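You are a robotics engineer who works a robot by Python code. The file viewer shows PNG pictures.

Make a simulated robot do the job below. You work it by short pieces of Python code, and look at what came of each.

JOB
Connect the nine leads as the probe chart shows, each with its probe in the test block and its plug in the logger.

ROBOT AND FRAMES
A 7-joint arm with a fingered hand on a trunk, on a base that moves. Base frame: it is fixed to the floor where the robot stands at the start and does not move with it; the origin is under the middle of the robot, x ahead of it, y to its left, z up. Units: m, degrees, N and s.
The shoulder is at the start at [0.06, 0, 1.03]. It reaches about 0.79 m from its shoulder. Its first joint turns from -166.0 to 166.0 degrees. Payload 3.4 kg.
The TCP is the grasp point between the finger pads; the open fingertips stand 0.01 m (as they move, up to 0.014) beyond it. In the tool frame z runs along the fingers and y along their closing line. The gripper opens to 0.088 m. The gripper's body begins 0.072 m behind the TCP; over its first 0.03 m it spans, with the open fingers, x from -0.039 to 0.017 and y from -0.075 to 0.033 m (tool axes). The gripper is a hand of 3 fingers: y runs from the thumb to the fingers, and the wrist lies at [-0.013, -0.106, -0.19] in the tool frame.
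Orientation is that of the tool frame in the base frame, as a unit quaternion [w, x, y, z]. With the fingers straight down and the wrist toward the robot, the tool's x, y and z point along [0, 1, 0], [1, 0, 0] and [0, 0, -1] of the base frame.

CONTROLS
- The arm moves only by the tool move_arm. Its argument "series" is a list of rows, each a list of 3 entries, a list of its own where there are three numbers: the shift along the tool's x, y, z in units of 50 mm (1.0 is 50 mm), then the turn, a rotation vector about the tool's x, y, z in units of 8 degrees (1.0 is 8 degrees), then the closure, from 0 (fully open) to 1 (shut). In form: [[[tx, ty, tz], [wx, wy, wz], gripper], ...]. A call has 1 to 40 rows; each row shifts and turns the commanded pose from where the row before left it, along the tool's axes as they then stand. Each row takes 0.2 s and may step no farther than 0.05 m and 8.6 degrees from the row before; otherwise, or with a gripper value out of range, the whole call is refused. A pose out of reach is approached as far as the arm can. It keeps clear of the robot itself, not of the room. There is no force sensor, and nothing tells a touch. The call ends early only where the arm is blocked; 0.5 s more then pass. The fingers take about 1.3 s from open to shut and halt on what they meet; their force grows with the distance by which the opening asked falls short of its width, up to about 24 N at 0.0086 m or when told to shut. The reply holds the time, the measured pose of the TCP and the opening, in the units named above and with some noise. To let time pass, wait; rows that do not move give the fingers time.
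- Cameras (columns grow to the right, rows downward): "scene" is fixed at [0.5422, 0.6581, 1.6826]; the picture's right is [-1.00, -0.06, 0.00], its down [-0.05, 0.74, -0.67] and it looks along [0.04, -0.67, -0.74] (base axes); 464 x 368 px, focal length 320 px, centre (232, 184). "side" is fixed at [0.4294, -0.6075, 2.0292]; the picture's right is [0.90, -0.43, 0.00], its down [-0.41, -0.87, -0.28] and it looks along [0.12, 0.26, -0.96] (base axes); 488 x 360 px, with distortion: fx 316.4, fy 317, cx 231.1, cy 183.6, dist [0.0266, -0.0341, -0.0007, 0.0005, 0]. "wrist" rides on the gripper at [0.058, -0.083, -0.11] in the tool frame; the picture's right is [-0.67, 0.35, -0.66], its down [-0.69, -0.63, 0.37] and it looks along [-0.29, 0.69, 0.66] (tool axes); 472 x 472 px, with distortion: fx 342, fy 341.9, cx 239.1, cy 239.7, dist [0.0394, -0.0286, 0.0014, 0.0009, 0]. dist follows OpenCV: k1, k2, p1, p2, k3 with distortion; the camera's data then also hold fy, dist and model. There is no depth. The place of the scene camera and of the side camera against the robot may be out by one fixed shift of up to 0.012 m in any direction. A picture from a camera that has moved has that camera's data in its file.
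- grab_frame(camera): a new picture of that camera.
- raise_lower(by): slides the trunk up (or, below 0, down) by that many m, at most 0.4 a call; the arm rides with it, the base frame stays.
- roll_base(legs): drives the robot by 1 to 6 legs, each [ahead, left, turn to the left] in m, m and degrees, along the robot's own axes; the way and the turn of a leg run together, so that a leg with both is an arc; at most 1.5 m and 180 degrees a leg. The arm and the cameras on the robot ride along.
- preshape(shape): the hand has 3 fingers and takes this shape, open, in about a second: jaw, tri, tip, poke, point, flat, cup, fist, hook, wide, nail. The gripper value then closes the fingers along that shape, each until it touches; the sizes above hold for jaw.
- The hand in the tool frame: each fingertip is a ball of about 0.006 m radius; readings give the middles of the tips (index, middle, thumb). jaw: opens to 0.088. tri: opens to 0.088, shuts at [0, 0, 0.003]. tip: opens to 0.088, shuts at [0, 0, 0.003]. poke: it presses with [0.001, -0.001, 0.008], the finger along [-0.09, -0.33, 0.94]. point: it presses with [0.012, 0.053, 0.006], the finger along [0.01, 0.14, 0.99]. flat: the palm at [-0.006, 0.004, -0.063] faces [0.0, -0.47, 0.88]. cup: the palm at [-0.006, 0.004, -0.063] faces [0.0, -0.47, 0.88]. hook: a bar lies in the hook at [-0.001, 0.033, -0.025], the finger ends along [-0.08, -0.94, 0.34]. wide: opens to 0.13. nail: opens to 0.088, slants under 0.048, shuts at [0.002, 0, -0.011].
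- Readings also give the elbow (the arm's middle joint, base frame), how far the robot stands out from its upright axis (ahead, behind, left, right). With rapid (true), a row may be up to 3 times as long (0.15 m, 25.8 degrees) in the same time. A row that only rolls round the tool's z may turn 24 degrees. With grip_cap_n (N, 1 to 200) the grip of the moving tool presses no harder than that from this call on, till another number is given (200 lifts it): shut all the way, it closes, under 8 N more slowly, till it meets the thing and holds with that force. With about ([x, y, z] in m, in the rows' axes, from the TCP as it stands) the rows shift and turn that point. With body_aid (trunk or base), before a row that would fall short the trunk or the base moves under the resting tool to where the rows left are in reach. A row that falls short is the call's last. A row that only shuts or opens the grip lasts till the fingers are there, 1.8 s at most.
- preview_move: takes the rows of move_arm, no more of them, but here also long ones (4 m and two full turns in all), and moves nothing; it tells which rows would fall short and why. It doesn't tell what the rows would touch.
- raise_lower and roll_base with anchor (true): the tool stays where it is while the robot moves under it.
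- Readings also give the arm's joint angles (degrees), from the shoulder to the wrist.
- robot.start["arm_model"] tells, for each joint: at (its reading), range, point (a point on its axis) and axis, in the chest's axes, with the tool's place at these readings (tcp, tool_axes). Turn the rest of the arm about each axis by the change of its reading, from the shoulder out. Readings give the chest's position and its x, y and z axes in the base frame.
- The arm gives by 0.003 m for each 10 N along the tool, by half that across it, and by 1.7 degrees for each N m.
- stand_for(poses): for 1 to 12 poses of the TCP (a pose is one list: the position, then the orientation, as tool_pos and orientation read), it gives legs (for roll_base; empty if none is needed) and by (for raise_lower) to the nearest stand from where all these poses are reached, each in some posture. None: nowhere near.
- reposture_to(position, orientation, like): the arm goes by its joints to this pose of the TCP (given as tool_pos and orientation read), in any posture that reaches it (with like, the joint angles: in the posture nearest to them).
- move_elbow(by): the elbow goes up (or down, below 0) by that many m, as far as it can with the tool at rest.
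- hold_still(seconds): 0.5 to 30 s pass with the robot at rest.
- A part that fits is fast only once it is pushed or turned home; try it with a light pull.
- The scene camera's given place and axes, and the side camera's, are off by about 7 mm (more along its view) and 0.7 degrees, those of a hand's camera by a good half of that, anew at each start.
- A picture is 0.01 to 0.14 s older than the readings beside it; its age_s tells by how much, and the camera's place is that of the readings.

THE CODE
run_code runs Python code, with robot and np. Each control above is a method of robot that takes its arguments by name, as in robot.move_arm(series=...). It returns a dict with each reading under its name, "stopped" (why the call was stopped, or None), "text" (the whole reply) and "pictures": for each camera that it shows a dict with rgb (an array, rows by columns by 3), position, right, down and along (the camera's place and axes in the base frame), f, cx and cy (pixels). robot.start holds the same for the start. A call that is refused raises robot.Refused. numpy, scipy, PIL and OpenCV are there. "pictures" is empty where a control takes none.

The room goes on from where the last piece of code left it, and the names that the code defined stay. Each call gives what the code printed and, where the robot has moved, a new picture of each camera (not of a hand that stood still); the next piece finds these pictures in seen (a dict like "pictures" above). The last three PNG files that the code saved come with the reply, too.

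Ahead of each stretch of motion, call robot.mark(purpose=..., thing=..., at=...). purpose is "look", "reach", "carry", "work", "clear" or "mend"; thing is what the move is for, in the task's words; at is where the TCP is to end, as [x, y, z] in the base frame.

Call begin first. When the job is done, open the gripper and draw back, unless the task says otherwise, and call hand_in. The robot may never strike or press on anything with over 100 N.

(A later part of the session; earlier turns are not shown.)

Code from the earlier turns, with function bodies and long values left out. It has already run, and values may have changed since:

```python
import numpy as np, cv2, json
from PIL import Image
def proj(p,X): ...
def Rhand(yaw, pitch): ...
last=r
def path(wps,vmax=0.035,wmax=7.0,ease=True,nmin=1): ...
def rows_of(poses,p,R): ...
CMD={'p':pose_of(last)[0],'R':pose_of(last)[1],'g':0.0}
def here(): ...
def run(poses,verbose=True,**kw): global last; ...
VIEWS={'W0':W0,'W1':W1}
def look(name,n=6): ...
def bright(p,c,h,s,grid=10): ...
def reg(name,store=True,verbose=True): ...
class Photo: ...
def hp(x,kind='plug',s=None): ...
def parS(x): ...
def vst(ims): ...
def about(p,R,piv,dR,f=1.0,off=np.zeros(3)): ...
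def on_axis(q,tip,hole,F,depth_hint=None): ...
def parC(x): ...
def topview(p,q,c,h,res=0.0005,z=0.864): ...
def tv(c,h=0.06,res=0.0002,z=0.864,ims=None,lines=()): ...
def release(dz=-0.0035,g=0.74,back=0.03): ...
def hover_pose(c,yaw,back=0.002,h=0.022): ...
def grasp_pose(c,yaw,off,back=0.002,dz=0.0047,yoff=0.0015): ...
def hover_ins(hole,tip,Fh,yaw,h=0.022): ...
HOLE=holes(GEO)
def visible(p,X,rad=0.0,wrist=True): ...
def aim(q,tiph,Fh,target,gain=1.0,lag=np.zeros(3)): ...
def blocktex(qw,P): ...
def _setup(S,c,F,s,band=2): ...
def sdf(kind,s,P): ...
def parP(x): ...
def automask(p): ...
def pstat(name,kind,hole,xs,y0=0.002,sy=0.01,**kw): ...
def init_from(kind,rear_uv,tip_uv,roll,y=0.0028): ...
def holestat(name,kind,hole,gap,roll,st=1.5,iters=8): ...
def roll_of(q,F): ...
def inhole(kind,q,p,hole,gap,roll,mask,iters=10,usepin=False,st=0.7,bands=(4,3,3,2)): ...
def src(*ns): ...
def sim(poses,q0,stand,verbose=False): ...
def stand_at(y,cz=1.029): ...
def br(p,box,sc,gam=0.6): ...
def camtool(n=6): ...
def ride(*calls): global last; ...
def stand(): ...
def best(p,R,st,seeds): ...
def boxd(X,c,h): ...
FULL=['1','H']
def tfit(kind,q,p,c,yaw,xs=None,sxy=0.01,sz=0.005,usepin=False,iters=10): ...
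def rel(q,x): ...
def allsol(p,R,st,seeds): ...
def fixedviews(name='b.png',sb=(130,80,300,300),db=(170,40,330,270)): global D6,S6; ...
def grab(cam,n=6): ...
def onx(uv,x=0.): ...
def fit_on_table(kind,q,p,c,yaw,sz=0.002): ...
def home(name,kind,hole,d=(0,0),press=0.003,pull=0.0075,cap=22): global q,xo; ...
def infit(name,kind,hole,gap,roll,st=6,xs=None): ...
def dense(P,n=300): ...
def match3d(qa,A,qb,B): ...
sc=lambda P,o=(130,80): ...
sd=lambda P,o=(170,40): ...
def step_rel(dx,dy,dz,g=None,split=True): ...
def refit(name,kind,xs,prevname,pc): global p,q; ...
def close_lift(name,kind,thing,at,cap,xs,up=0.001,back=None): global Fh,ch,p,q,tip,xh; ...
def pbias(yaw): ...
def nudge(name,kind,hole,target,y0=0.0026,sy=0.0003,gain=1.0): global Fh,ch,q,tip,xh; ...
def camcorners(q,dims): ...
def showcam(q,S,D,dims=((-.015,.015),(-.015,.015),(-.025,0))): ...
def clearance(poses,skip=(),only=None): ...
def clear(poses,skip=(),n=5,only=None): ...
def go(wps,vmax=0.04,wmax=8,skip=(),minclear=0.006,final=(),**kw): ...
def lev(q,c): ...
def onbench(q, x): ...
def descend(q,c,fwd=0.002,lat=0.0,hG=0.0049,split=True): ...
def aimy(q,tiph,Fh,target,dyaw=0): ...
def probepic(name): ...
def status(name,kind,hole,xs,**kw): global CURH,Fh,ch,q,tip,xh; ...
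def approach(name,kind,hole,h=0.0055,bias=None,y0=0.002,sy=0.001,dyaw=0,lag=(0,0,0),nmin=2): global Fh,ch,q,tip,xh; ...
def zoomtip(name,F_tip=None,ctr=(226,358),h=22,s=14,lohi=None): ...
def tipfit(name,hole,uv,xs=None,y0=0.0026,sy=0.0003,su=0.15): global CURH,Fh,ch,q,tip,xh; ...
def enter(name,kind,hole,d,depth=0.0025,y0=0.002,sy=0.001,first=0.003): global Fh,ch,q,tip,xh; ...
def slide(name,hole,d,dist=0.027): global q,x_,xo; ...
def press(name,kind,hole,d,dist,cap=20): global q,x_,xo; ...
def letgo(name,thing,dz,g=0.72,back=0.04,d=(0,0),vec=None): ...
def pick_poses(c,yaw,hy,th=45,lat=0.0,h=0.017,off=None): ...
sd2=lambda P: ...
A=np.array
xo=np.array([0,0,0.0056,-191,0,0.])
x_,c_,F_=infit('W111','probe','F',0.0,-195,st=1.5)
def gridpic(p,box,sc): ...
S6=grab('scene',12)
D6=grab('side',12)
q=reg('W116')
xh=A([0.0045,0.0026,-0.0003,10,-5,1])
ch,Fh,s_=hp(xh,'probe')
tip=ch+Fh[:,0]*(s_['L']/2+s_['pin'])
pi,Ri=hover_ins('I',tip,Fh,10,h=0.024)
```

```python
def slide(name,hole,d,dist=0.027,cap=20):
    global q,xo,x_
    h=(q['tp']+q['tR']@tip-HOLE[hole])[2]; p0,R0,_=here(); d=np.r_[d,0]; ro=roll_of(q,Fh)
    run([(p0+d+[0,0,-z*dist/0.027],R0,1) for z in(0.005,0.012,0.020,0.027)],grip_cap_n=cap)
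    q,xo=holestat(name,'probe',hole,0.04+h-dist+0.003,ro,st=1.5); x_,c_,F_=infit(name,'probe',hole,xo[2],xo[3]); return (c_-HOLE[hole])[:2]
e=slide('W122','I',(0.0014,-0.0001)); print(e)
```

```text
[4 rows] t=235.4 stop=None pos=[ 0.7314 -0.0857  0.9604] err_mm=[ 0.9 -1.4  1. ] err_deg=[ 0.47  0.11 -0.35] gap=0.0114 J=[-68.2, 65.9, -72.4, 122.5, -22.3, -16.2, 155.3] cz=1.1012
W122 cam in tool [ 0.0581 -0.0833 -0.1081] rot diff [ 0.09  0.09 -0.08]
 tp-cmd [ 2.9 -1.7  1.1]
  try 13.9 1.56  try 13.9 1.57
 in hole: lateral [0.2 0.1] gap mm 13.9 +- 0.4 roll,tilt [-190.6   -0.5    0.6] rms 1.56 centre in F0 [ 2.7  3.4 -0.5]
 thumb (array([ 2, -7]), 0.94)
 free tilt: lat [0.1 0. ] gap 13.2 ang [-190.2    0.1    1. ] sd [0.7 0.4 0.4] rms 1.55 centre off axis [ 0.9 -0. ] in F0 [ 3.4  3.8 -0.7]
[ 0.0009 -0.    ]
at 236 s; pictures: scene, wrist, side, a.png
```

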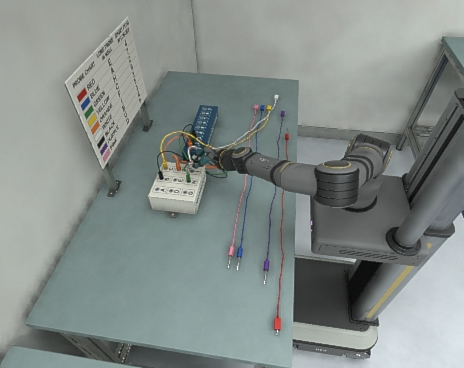

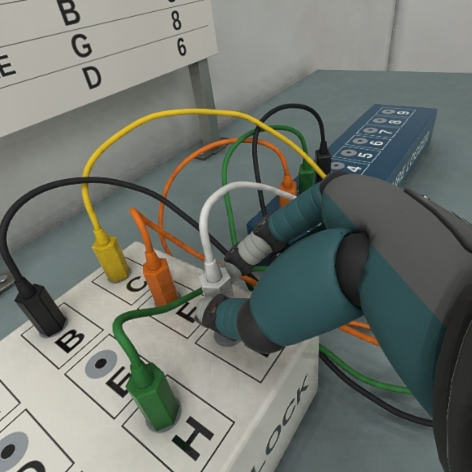

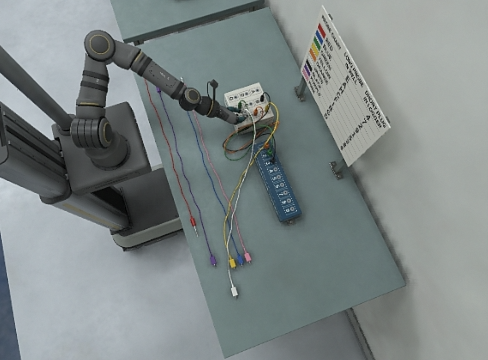

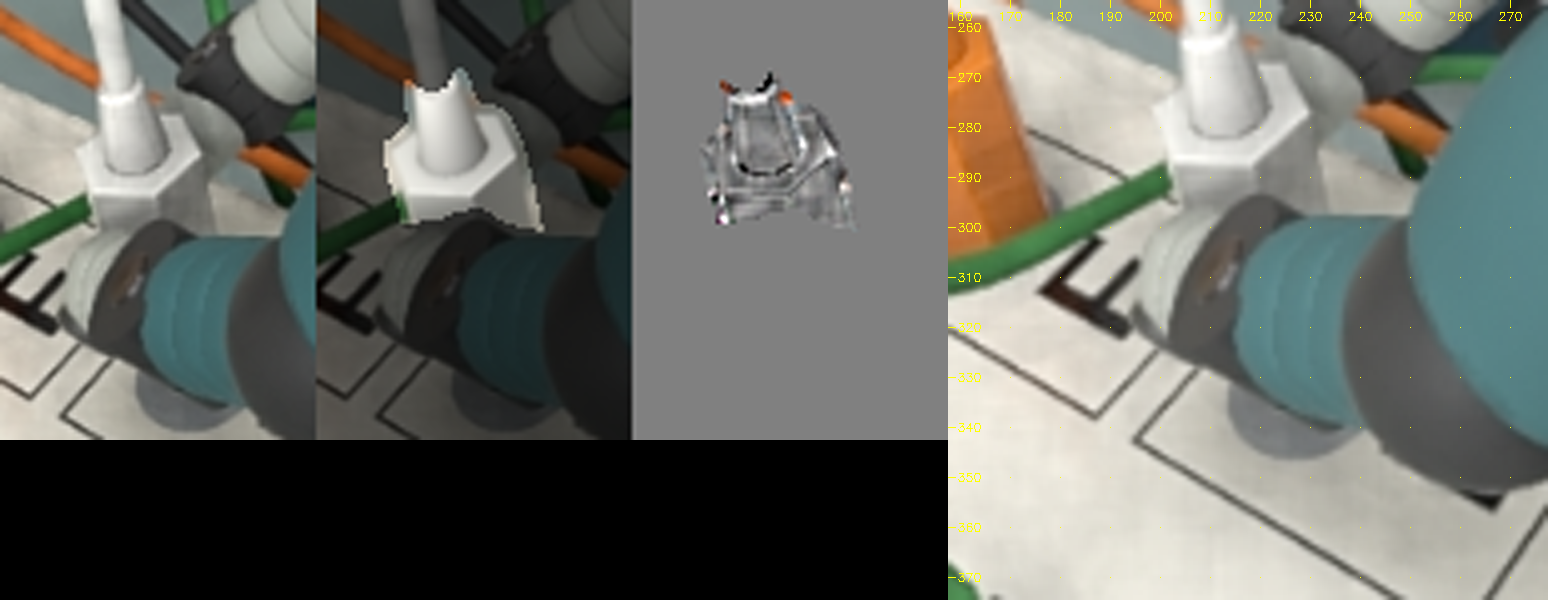

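```python
press('W123','probe','I',(-0.0002,0.0),dist=0.0175,cap=24)
```

```text
[3 rows] t=236.7 stop=None pos=[ 0.7319 -0.0856  0.9457] err_mm=[ 1.6 -1.3  3.8] err_deg=[ 0.07 -0.08 -0.29] gap=0.0093 J=[-67.0, 68.0, -69.9, 122.0, -14.4, -17.1, 149.7] cz=1.1008
W123 cam in tool [ 0.0584 -0.0826 -0.1091] rot diff [-0.03 -0.05  0.06]
 tp-cmd [ 2.7 -1.9  4.2]
  try 0.3 1.55  try 0.8 1.76
 in hole: lateral [-0.  0.] gap mm 0.3 +- 0.3 roll,tilt [-194.4   -0.4   -0.1] rms 1.55 centre in F0 [ 1.9  3.4 -0.4]
 thumb (array([ 1, -8]), 0.94)
 free tilt: lat [ 0. -0.] gap 0.5 ang [-194.4   -0.5   -0.3] sd [0.6 0.4 0.4] rms 1.56 centre off axis [-0.1  0.3] in F0 [ 1.6  3.2 -0.4]
at 237 s; pictures: scene, wrist, side, a.png
```

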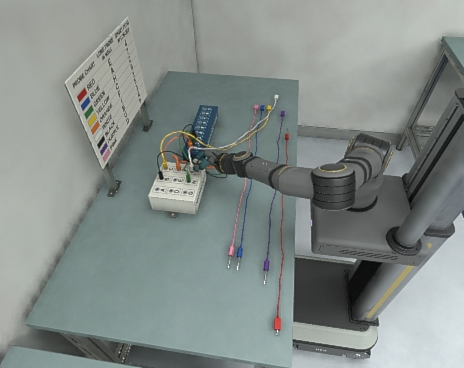

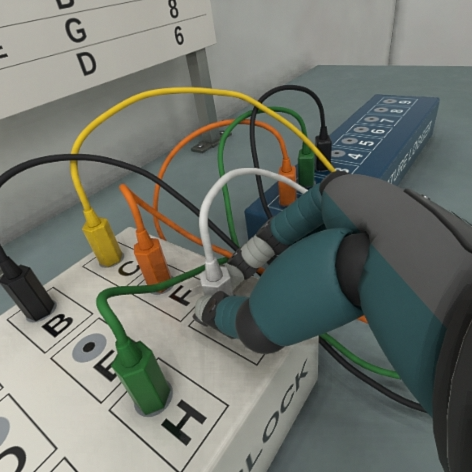

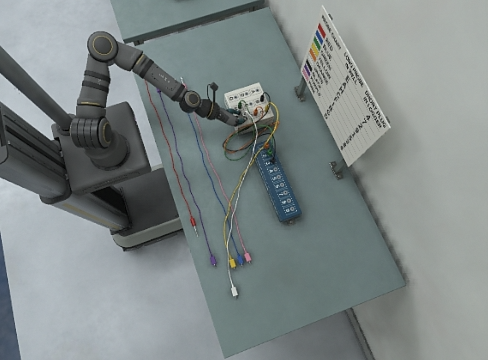

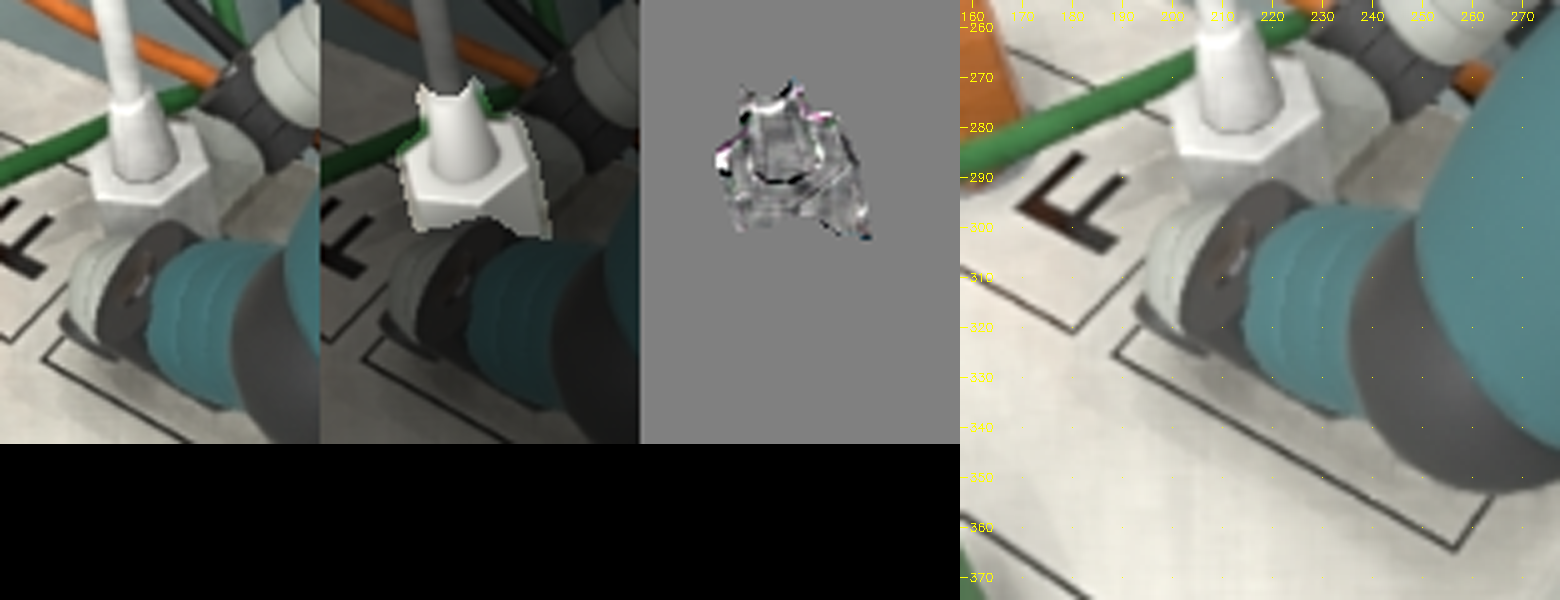

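```python
q=letgo('W124','white probe',0.005,g=0.74,vec=(-0.045,0.0,0.05)); FULL.append('I')
x_,c_,F_=infit('W124','probe','I',0.0,-194,st=1.5)
u=proj(q,HOLE['I']+[0,0,0.012])[0]; Image.fromarray(bright(VIEWS['W124'],u,70,6)).save('a.png')
fixedviews('b.png',sb=(130,70,310,350),db=(120,50,330,345))
Image.fromarray(tv((0.457,0.37),h=0.07,res=0.0002,z=0.866,ims=(S6,D6))).save('c.png')
```

```text
[6 rows] t=239.2 stop=None pos=[ 0.6881 -0.0865  0.9963] err_mm=[ 2.8 -2.2 -0.6] err_deg=[ 0.34  0.36 -0.15] gap=0.0244 J=[-77.4, 55.5, -79.6, 133.6, -19.8, -15.8, 144.1] cz=1.1015
W124 cam in tool [ 0.0573 -0.0832 -0.1091] rot diff [0.1  0.19 0.11]
W124 reg 18 feats {} d [1.3 0.7 0.3] [-0.01  0.02  0.11] sd [0.2 0.1 0.2] tp-cmd [ 4.1 -1.6 -1.2]
 free tilt: lat [0.1 1.1] gap -1.0 ang [-194.6    1.8    1.1] sd [0.8 0.3 0.4] rms 1.6 centre off axis [0.7 0.1] in F0 [ 58.   10.  -37.3]
at 239 s; pictures: scene, wrist, side, a.png, b.png, c.png
```

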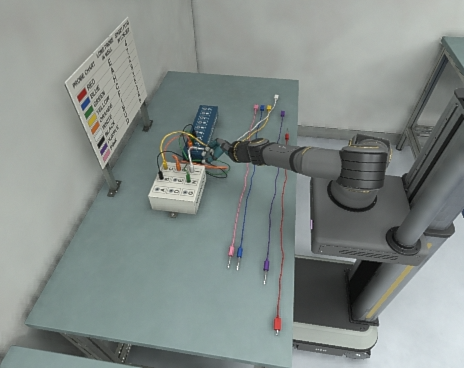

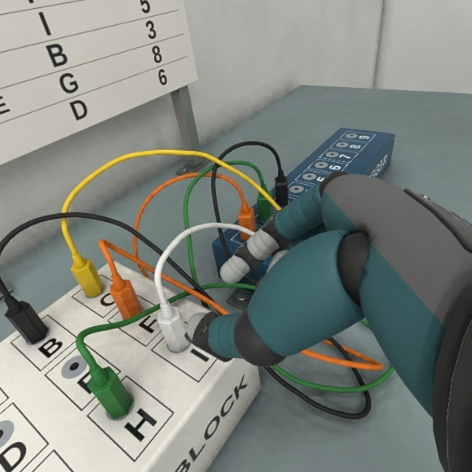

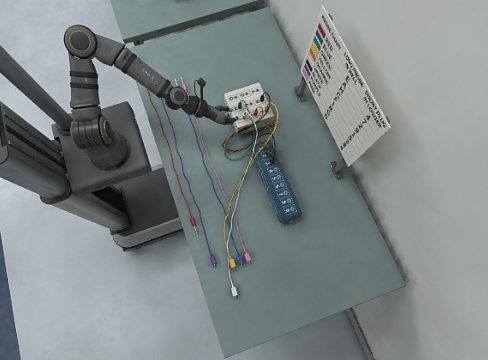

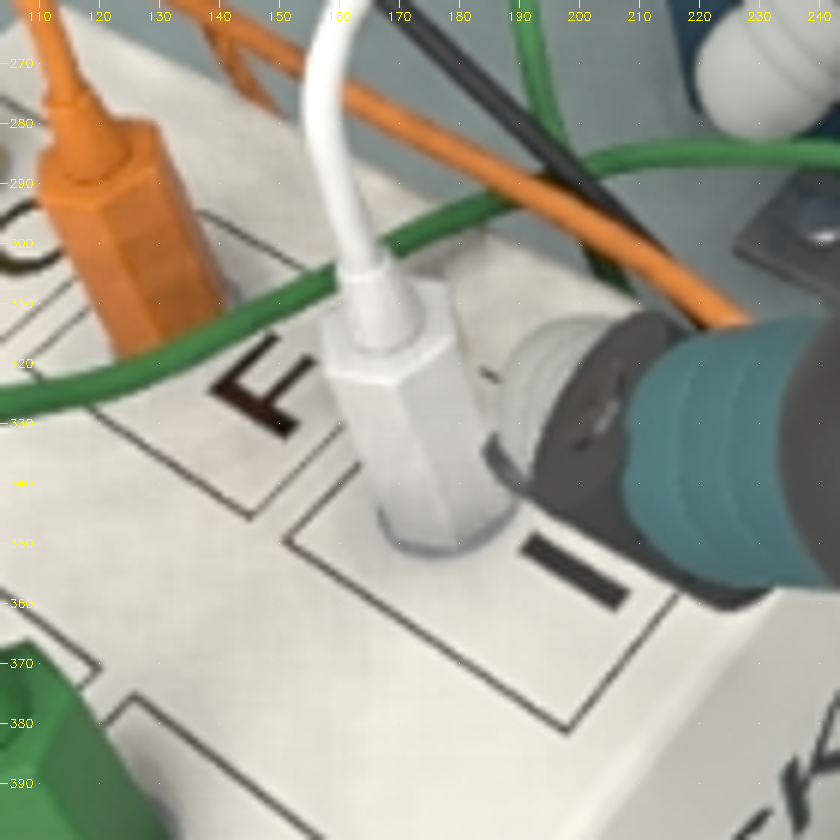

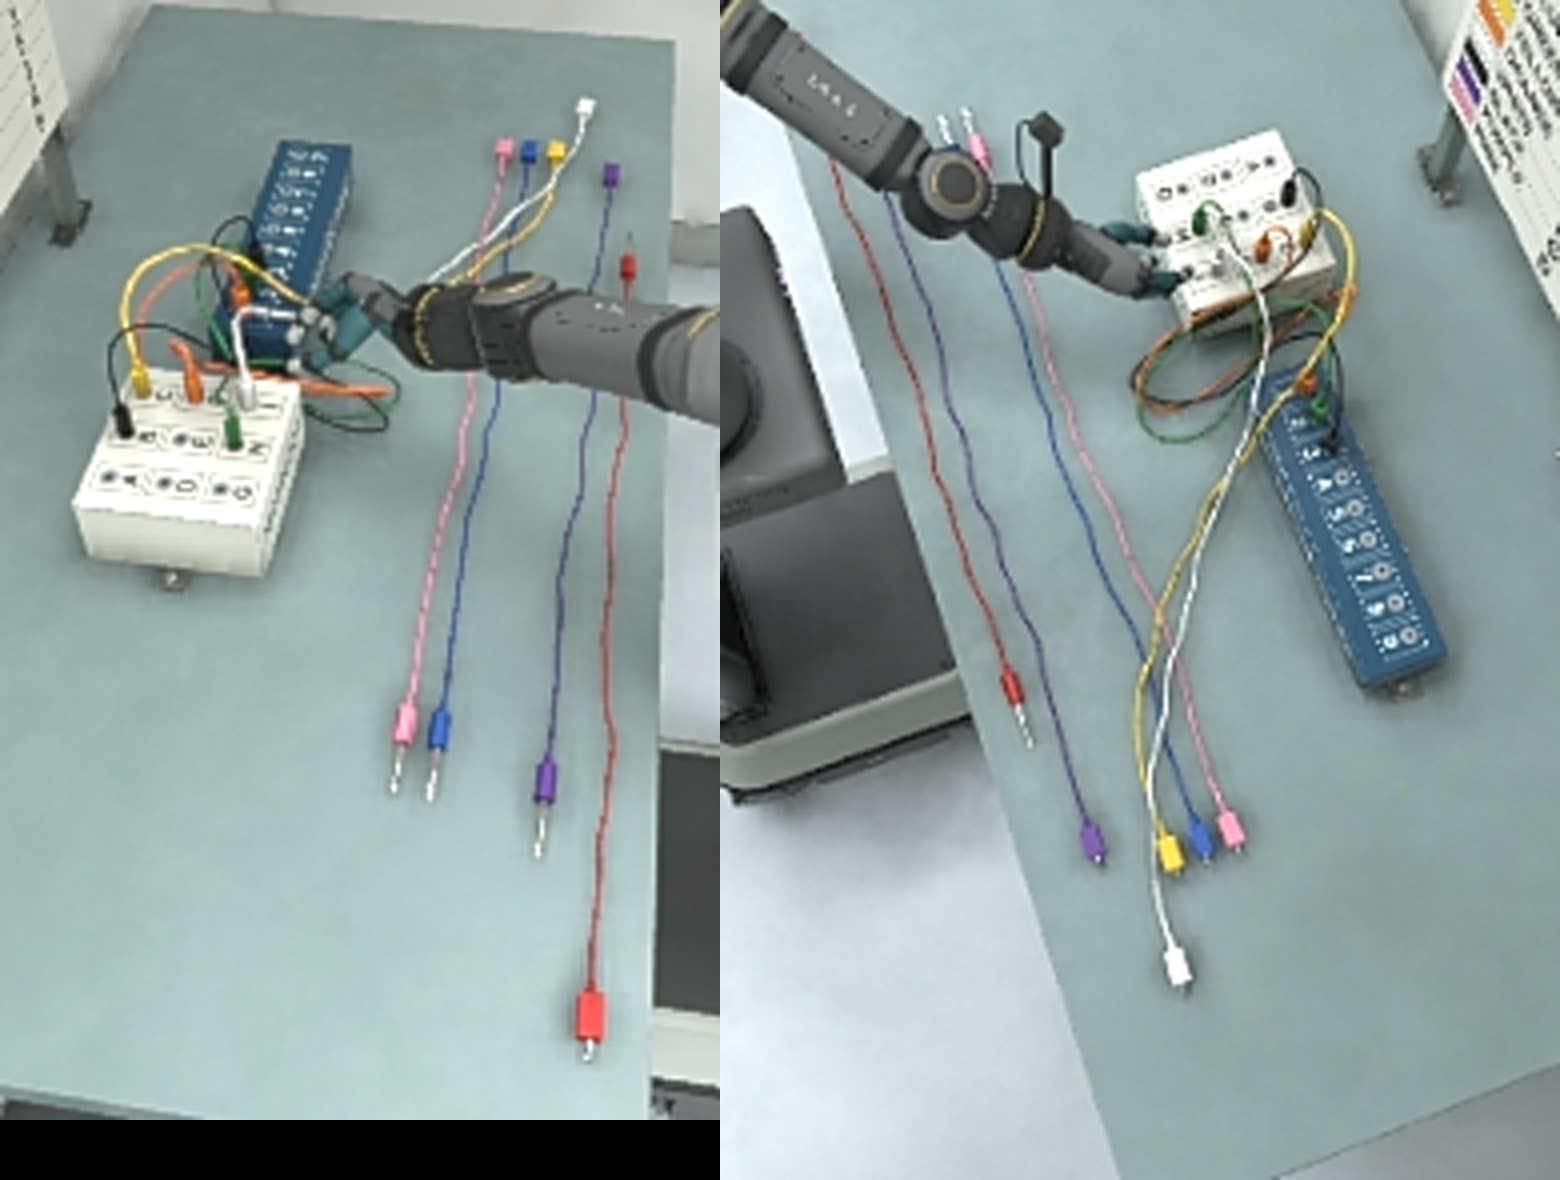

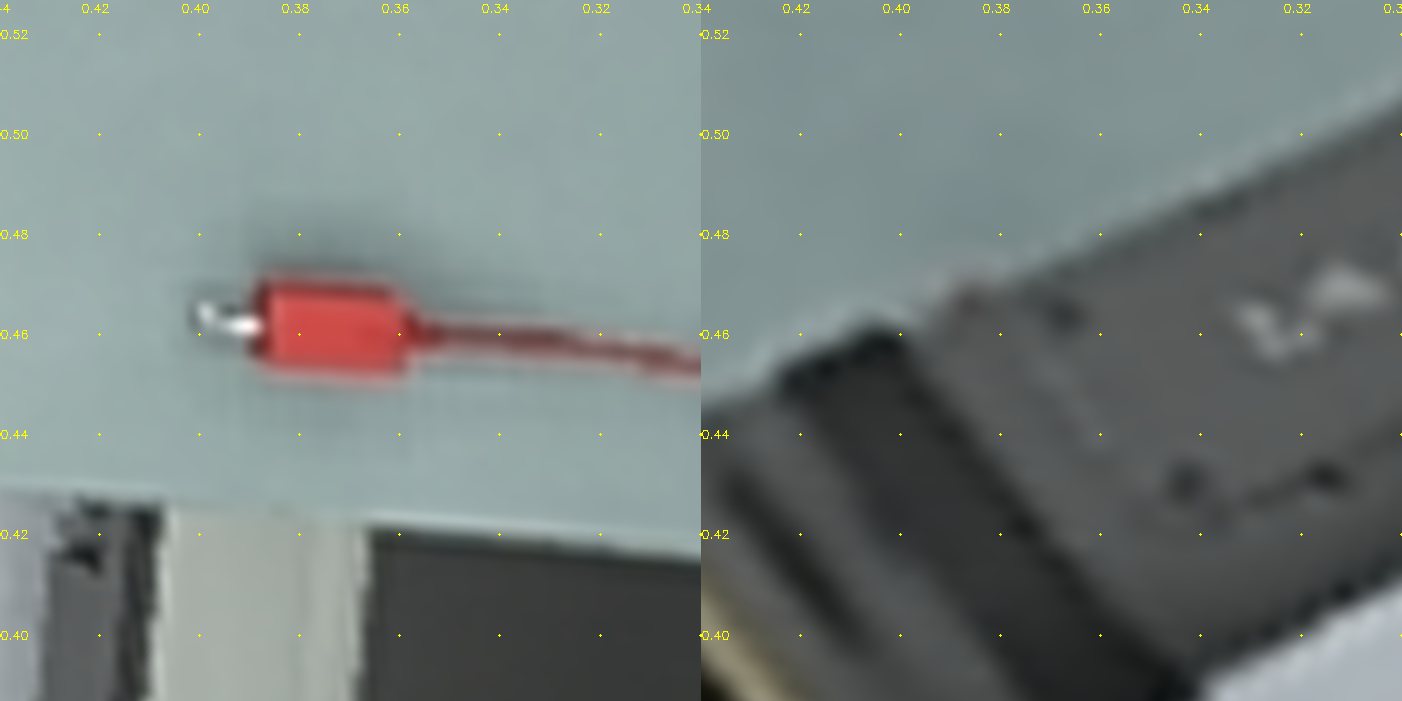

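```python
c=A([0.458,0.376]); OFF=A([0.003,-0.001,-0.001])
ph,pg,Rg=pick_poses(c,85,85,lat=0.0,h=0.017)
wps=[(A((0.63,0.0,1.0)),Rhand(-25,62),0.74),(A((0.55,0.17,0.975)),Rhand(-65,102),0.72),(ph+[0.003,-0.025,0.028],Rg,0.72),(ph,Rg,0.72)]
ps=path([here()]+wps,vmax=0.045,wmax=8); clear(ps); _=sim(ps[::2]+[(pg,Rg,1)],last['joint angles'],stand(),True)
print(robot.preview_move(series=rows_of(ps+[(pg,Rg,0.72)],CMD['p'],CMD['R']))['text'][:600]); print([j['range'] for j in robot.start['arm_model']['joints']] if 'joints' in robot.start['arm_model'] else robot.start['arm_model'].keys())
```

```text
clear mm: [(17, 'tcp', 'table', 19), (28, 'thumb2', 'table', 19), (36, 'index', 'table', 19), (41, 'thumb', 'table', 19), (47, 'mid2', 'table', 19)]
[ 0.68  -0.078  0.998] [-81.  53. -81. 134. -21.  -8. 145.] 0.0 [0.31 0.19 1.25]
[ 0.661 -0.05   1.   ] [-86.  42. -77. 126. -20.  22. 144.] 0.0 [0.28 0.17 1.29]
[ 0.64  -0.017  1.   ] [-83.  40. -70. 114. -13.  48. 143.] 0.0 [0.29 0.16 1.29]
[0.619 0.021 0.999] [-77.  40. -63. 102.  -4.  69. 142.] 0.0 [0.31 0.16 1.29]
[0.598 0.066 0.994] [-70.  42. -57.  92.   7.  85. 143.] 0.0 [0.33 0.15 1.28]
[0.575 0.116 0.986] [-64.  45. -52.  85.  19.  97. 148.] 0.0 [0.35 0.15 1.27]
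[0.55  0.169 0.975] [-60.  48. -47.  81.  32. 105. 155.] 0.0 [0.36 0.15 1.26]
[0.515 0.229 0.961] [-63.  43. -44.  91.  46.  99. 160.] 0.0 [0.35 0.15 1.28]
[0.476 0.293 0.94 ] [-66.  40. -38. 102.  62.  89. 160.] 0.0 [0.33 0.15 1.28]
[0.456 0.356 0.903] [-66.  44. -30. 105.  79.  81. 154.] 0.0 [0.34 0.16 1.27]
[0.455 0.373 0.868] [-65.  51. -28. 101.  83.  79. 153.] 0.0 [0.35 0.18 1.24]
every row is in reach
fingertips at the last pose, as now bent (base frame): [[0.441, 0.377, 0.868], [0.46, 0.35, 0.904], [0.477, 0.372, 0.868]]
dict_keys(['at', 'range', 'point', 'axis', 'slides', 'tcp', 'tool_axes'])
at 239 s; pictures: scene, wrist, side
```

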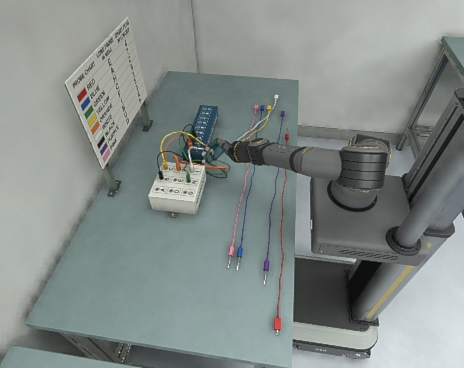

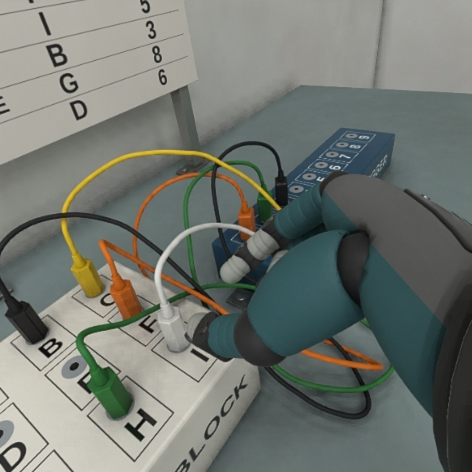

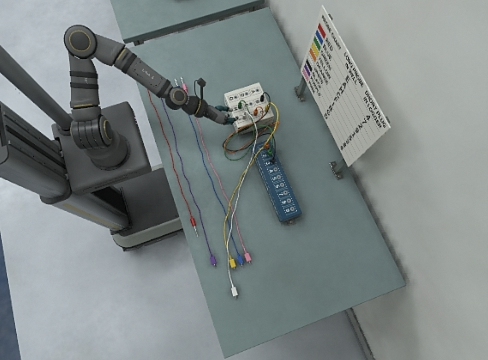

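```python
robot.mark(purpose='reach',thing='red plug',at=list(pg))
go(wps,vmax=0.045,wmax=8,final=[(pg,Rg,0.72)],minclear=0.001,grip_cap_n=15)
p=look('W125',10); q=reg('W125'); x,a=fit_on_table('plug',q,p,c,85); print(lev(q,x)[0]*1000, last['fingertips'])
Image.fromarray(vst([a,bright(p,(210,320),80,5)])).save('a.png')
```

```text
clear mm: [(17, 'tcp', 'table', 19), (28, 'thumb2', 'table', 19), (36, 'index', 'table', 19), (41, 'thumb', 'table', 19), (47, 'mid2', 'table', 19)]
clear mm: [(11, 'thumb2', 'table', 0), (19, 'index', 'table', 0), (24, 'thumb', 'table', 0), (30, 'mid2', 'table', 0), (32, 'mid', 'table', 0)]
[20 rows] t=243.8 stop=None pos=[0.4582 0.3682 0.8873] err_mm=[ 3.8 -1.7  2.2] err_deg=[ 0.05  0.41 -0.01] gap=0.0247 J=[-64.3, 47.5, -28.2, 102.2, 80.5, 79.9, 155.0] cz=1.1012
W125 cam in tool [ 0.0596 -0.0844 -0.1123] rot diff [ 0.05 -0.02  0.12]
W125 no features; tp-cmd [ 4.9 -4.7  2.5]
edge [ 0.4567  0.3772  0.8653 86.3495] 0.12 73  photo [ 0.4571  0.3764  0.8656 84.8536] sd [0.0002 0.0004 0.0002 0.1879] rms 1.29
[  8.8669   3.1045 -19.9167] [[0.0003, 0.018, 0.0025], [-0.0076, -0.0025, -0.0396], [-0.0002, -0.0189, 0.0013]]
at 244 s; pictures: scene, wrist, side, a.png
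```

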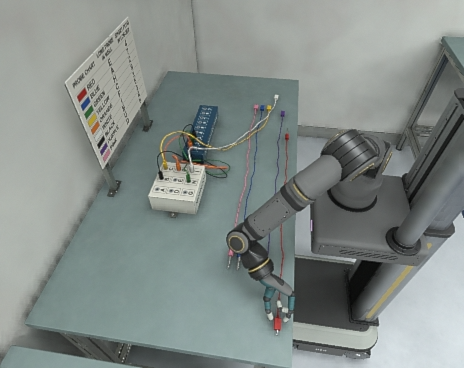

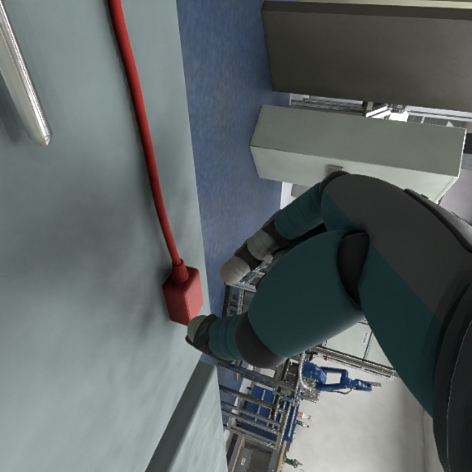

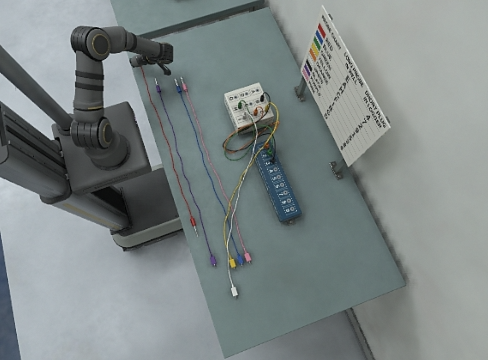

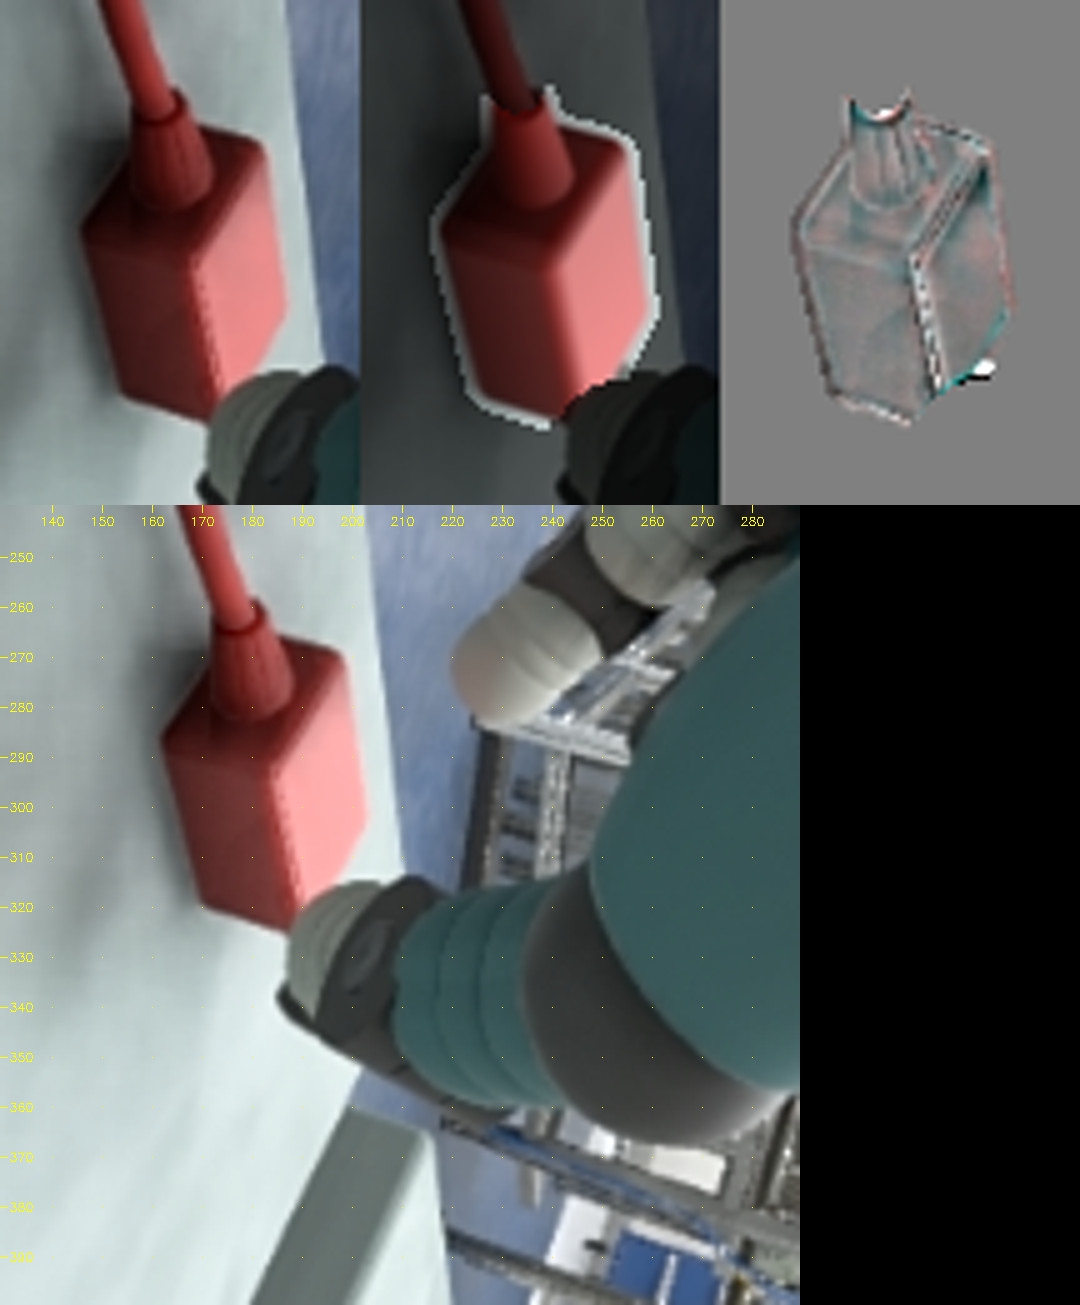

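```python
pc=CMD['p'].copy()
descend(q,x,fwd=0.0035,lat=0.0003,hG=0.0052)
xs=refit('W126','plug',[x],'W125',pc)
```

```text
end relative to pinch [  8.9   3.1 -19.9]
step [-2.3  5.6  0. ] -21.2
clear mm: [(6, 'thumb2', 'table', 1), (16, 'index', 'table', 1)]
[2 rows] t=244.6 stop=None pos=[0.4537 0.3752 0.8675] err_mm=[ 1.6 -0.3  3.6] err_deg=[ 0.23  0.43 -0.08] gap=0.0249 J=[-63.8, 50.8, -26.3, 100.7, 82.3, 78.4, 153.4] cz=1.1014
W126 cam in tool [ 0.0603 -0.0844 -0.1125] rot diff [ 0.08 -0.02 -0.  ]
 lag change [-2.3  0.8  1.1]
photo [ 0.4565  0.376   0.8653 84.9586] sd [0.0004 0.0006 0.0002 0.3662] rms 1.33
centre in F0 [ 2.4 -1.5 -0.1]
at 245 s; pictures: scene, wrist, side, a.png
```

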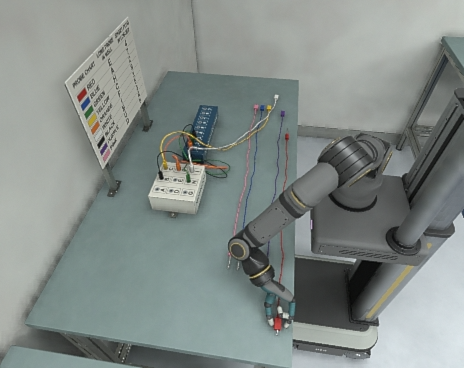

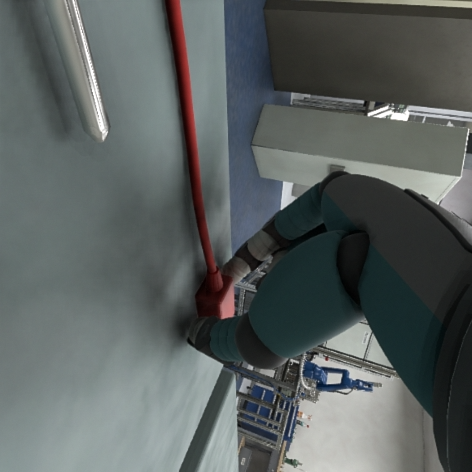

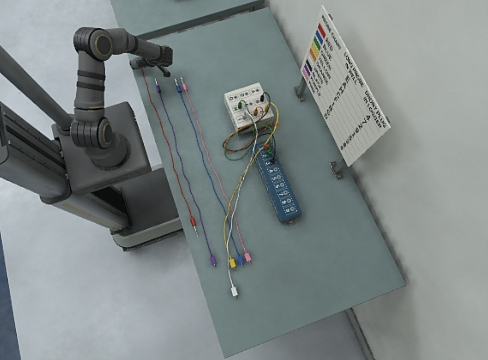

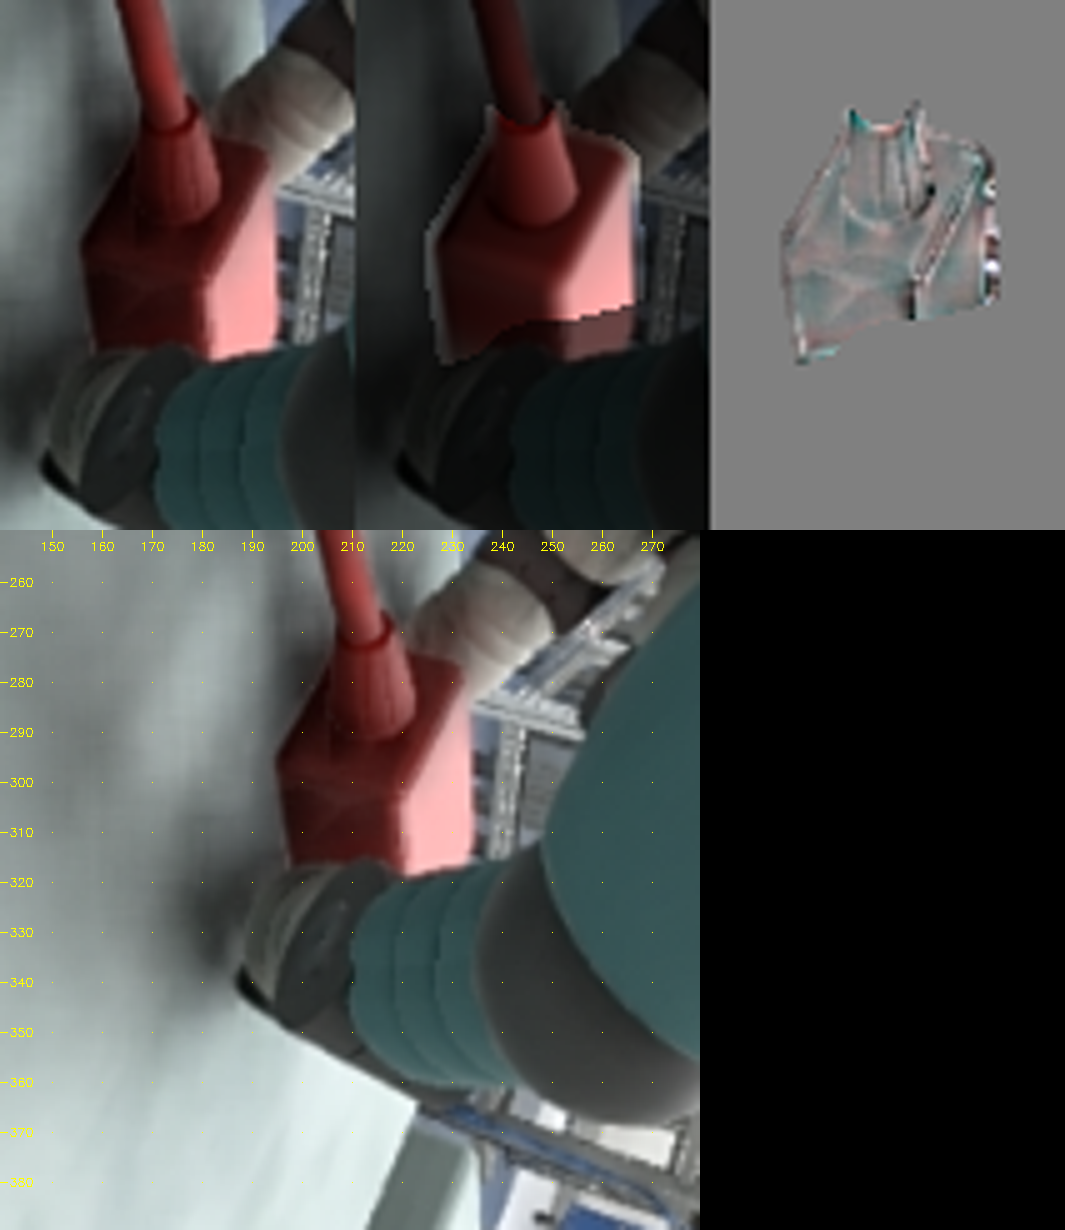

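```python
close_lift('W127','plug','red plug to socket 4',HOLE['4']+[0,0,0.017],15,[[0.0025,0.002,-0.0003,0,0,0]],up=0.0005); print(last['fingertips'])
```

```text
[2 rows] t=245.7 stop=None pos=[0.4543 0.3727 0.8677] err_mm=[ 2.2 -2.8  3.3] err_deg=[0.21 0.7  0.12] gap=0.0168 J=[-63.8, 50.8, -26.2, 100.6, 82.3, 78.6, 153.6] cz=1.1011
[3 rows] t=246.9 stop=None pos=[0.4527 0.3629 0.9089] err_mm=[ 1.7 -0.6  3. ] err_deg=[-0.13  0.29 -0.14] gap=0.0148 J=[-65.6, 43.0, -29.7, 105.1, 78.8, 80.3, 156.4] cz=1.1006
W127 cam in tool [ 0.0598 -0.0855 -0.1111] rot diff [0.02 0.04 0.02]
mm [ 2.1  1.8 -0.9] deg [-1.1 -0.1  1.2] sd [0.6 0.5 0.2] [0.4 0.3 0.6] rms 1.28 tip [30.1  2.4 -0.8]
[[-0.0006, 0.0123, 0.0023], [-0.0077, -0.0025, -0.0488], [0.0002, -0.0124, 0.0013]]
at 247 s; pictures: scene, wrist, side, a.png
```

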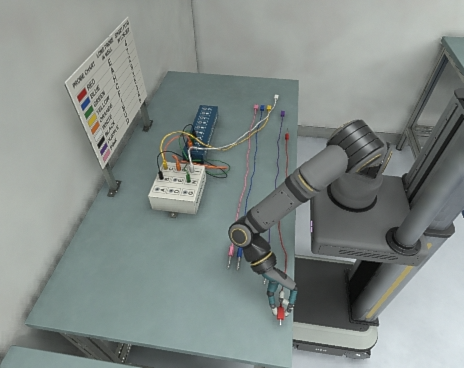

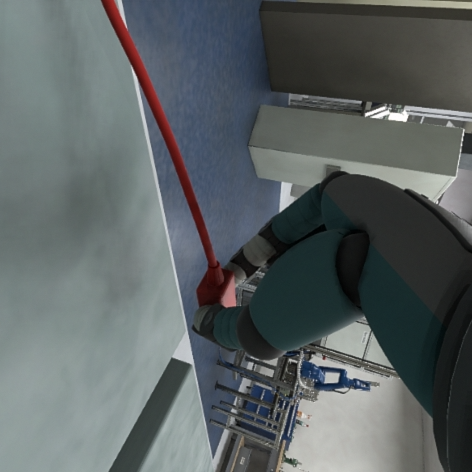

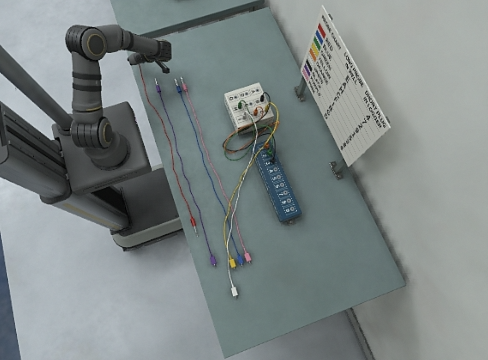

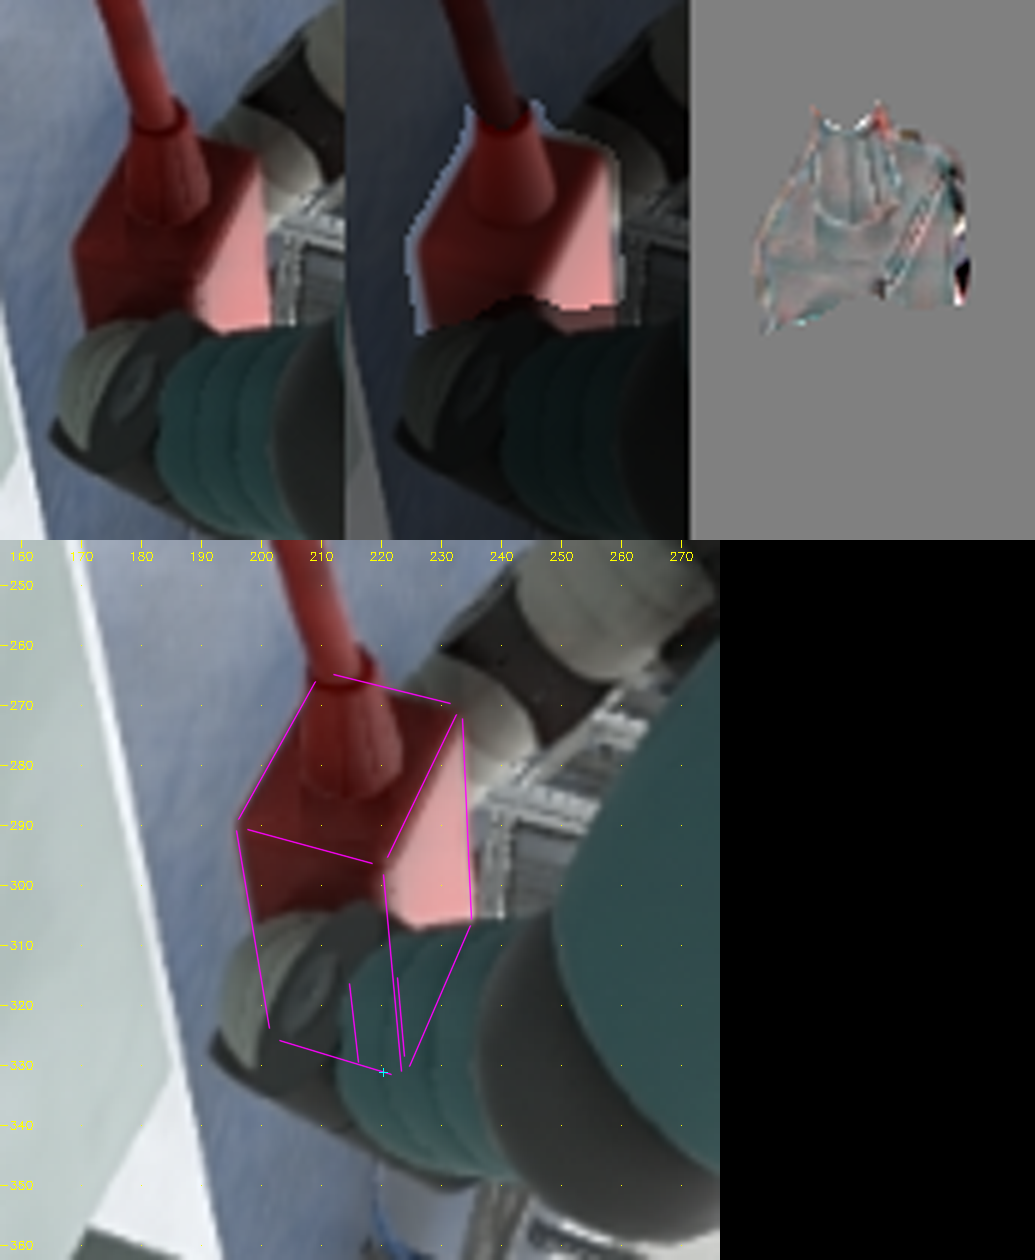

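```python
xg=xh.copy(); xg[4]=-3; ch,Fh,s_=hp(xg,'plug'); tip=ch+Fh[:,0]*(s_['L']/2+s_['pin'])
OFF=A([0.003,-0.002,-0.001])
pi,Ri=hover_ins('4',tip,Fh,22,h=0.020)
robot.mark(purpose='carry',thing='red plug to socket 4',at=list(pi+[0,0,-0.034]))
wps=[(A((0.465,0.29,0.972)),Rhand(-88,120),1),(A((0.515,0.13,1.005)),Rhand(-62,85),1),(A((0.585,-0.09,1.03)),Rhand(-22,55),1),(A((0.685,-0.305,1.005)),Rhand(17,46),1),(pi+[-0.006,-0.002,0.016],Ri,1),(pi,Ri,1)]
go(wps,vmax=0.04,wmax=7.5,final=[(pi+[0,0,-0.02],Ri,1),(pi+[0,0,-0.036],Ri,1)],minclear=0.002)
status('W128','plug','4',xg,y0=0.002,sy=0.001);
```

```text
clear mm: [(24, 'tcp', '3', 24), (32, 'thumb2', '3', 24), (45, 'tcp', 'logger', 24), (48, 'thumb2', '2', 24), (51, 'tcp', '2', 24)]
clear mm: [(13, 'thumb2', '3', 1), (19, 'thumb2', 'logger', 1), (22, 'mid', 'logger', 1), (25, 'mid2', 'logger', 1), (29, 'index', 'logger', 1)]
[25 rows] t=252.8 stop=None pos=[ 0.7486 -0.3222  0.9576] err_mm=[-0.2 -3.1 -4.1] err_deg=[-0.03  0.57 -0.25] gap=0.0155 J=[-5.4, 57.0, -53.5, 92.5, -53.8, -39.1, 142.2] cz=1.0995
W128 cam in tool [ 0.058  -0.0829 -0.1085] rot diff [0.06 0.01 0.11]
 tp-cmd [ 1.  -3.1 -4. ]
mm [-0.1  1.4 -1.1] deg [ 1.2 -2.5 -2.7] sd [0.5 0.4 0.2] [0.6 0.4 0.6] rms 1.55 tip [27.9  0.1  0.1]
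  W128 tip-hole [-2.7  1.1 19.3] axis [-0.026  0.067 -0.997] sight line meets top at [ 7.2 -6.3] thumb (array([-1,  1]), 0.96)
at 253 s; pictures: scene, wrist, side, a.png
```

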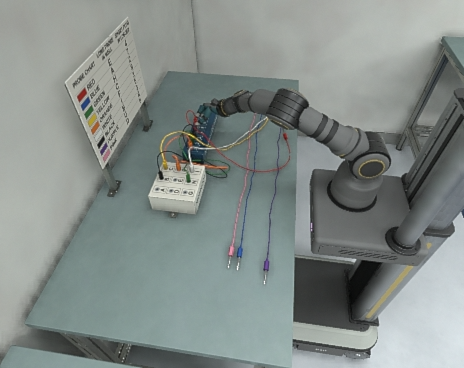

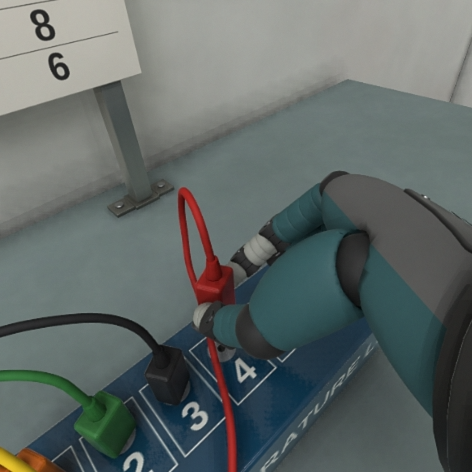

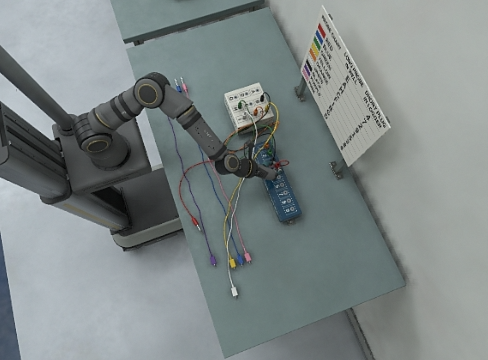

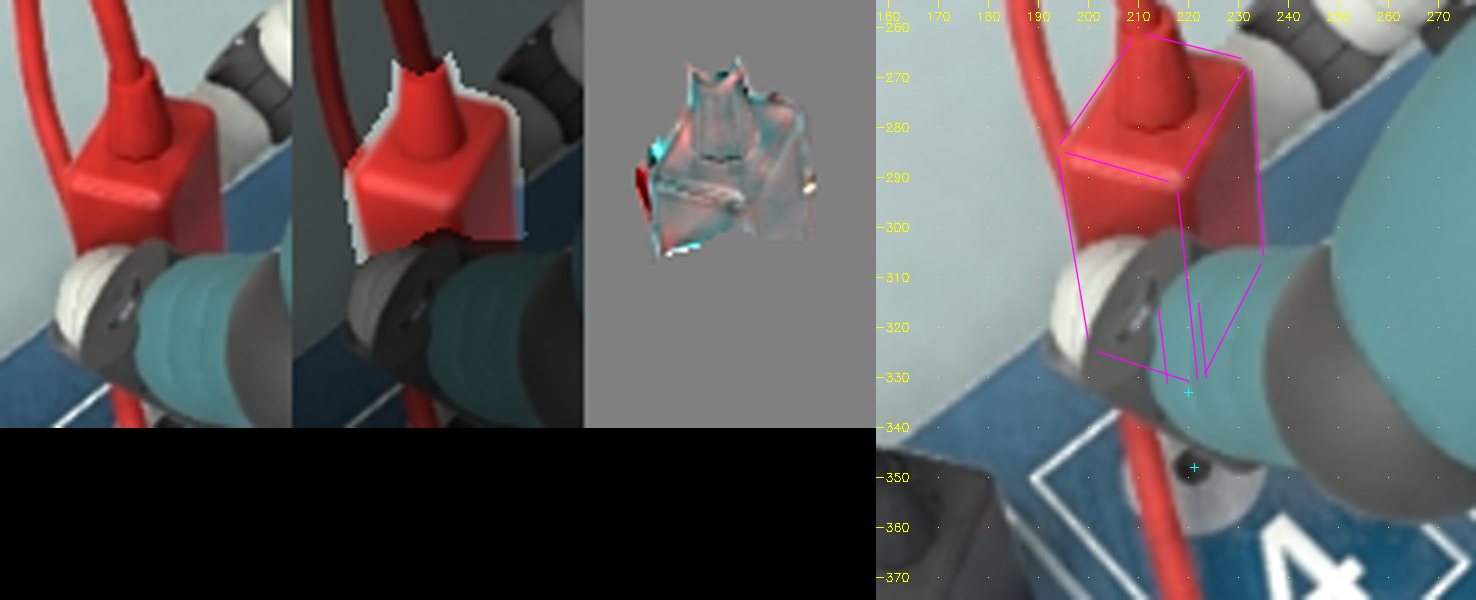

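```python
S6=grab('scene',14); D6=grab('side',14)
Image.fromarray(np.hstack([gridpic(S6,(178,100,238,160),14),gridpic(D6,(240,135,300,195),14)])).save('b.png')
Image.fromarray(bright(VIEWS['W128'],(215,325),146,4)).save('a.png')
```

```text
at 253 s; pictures: b.png, a.png
```

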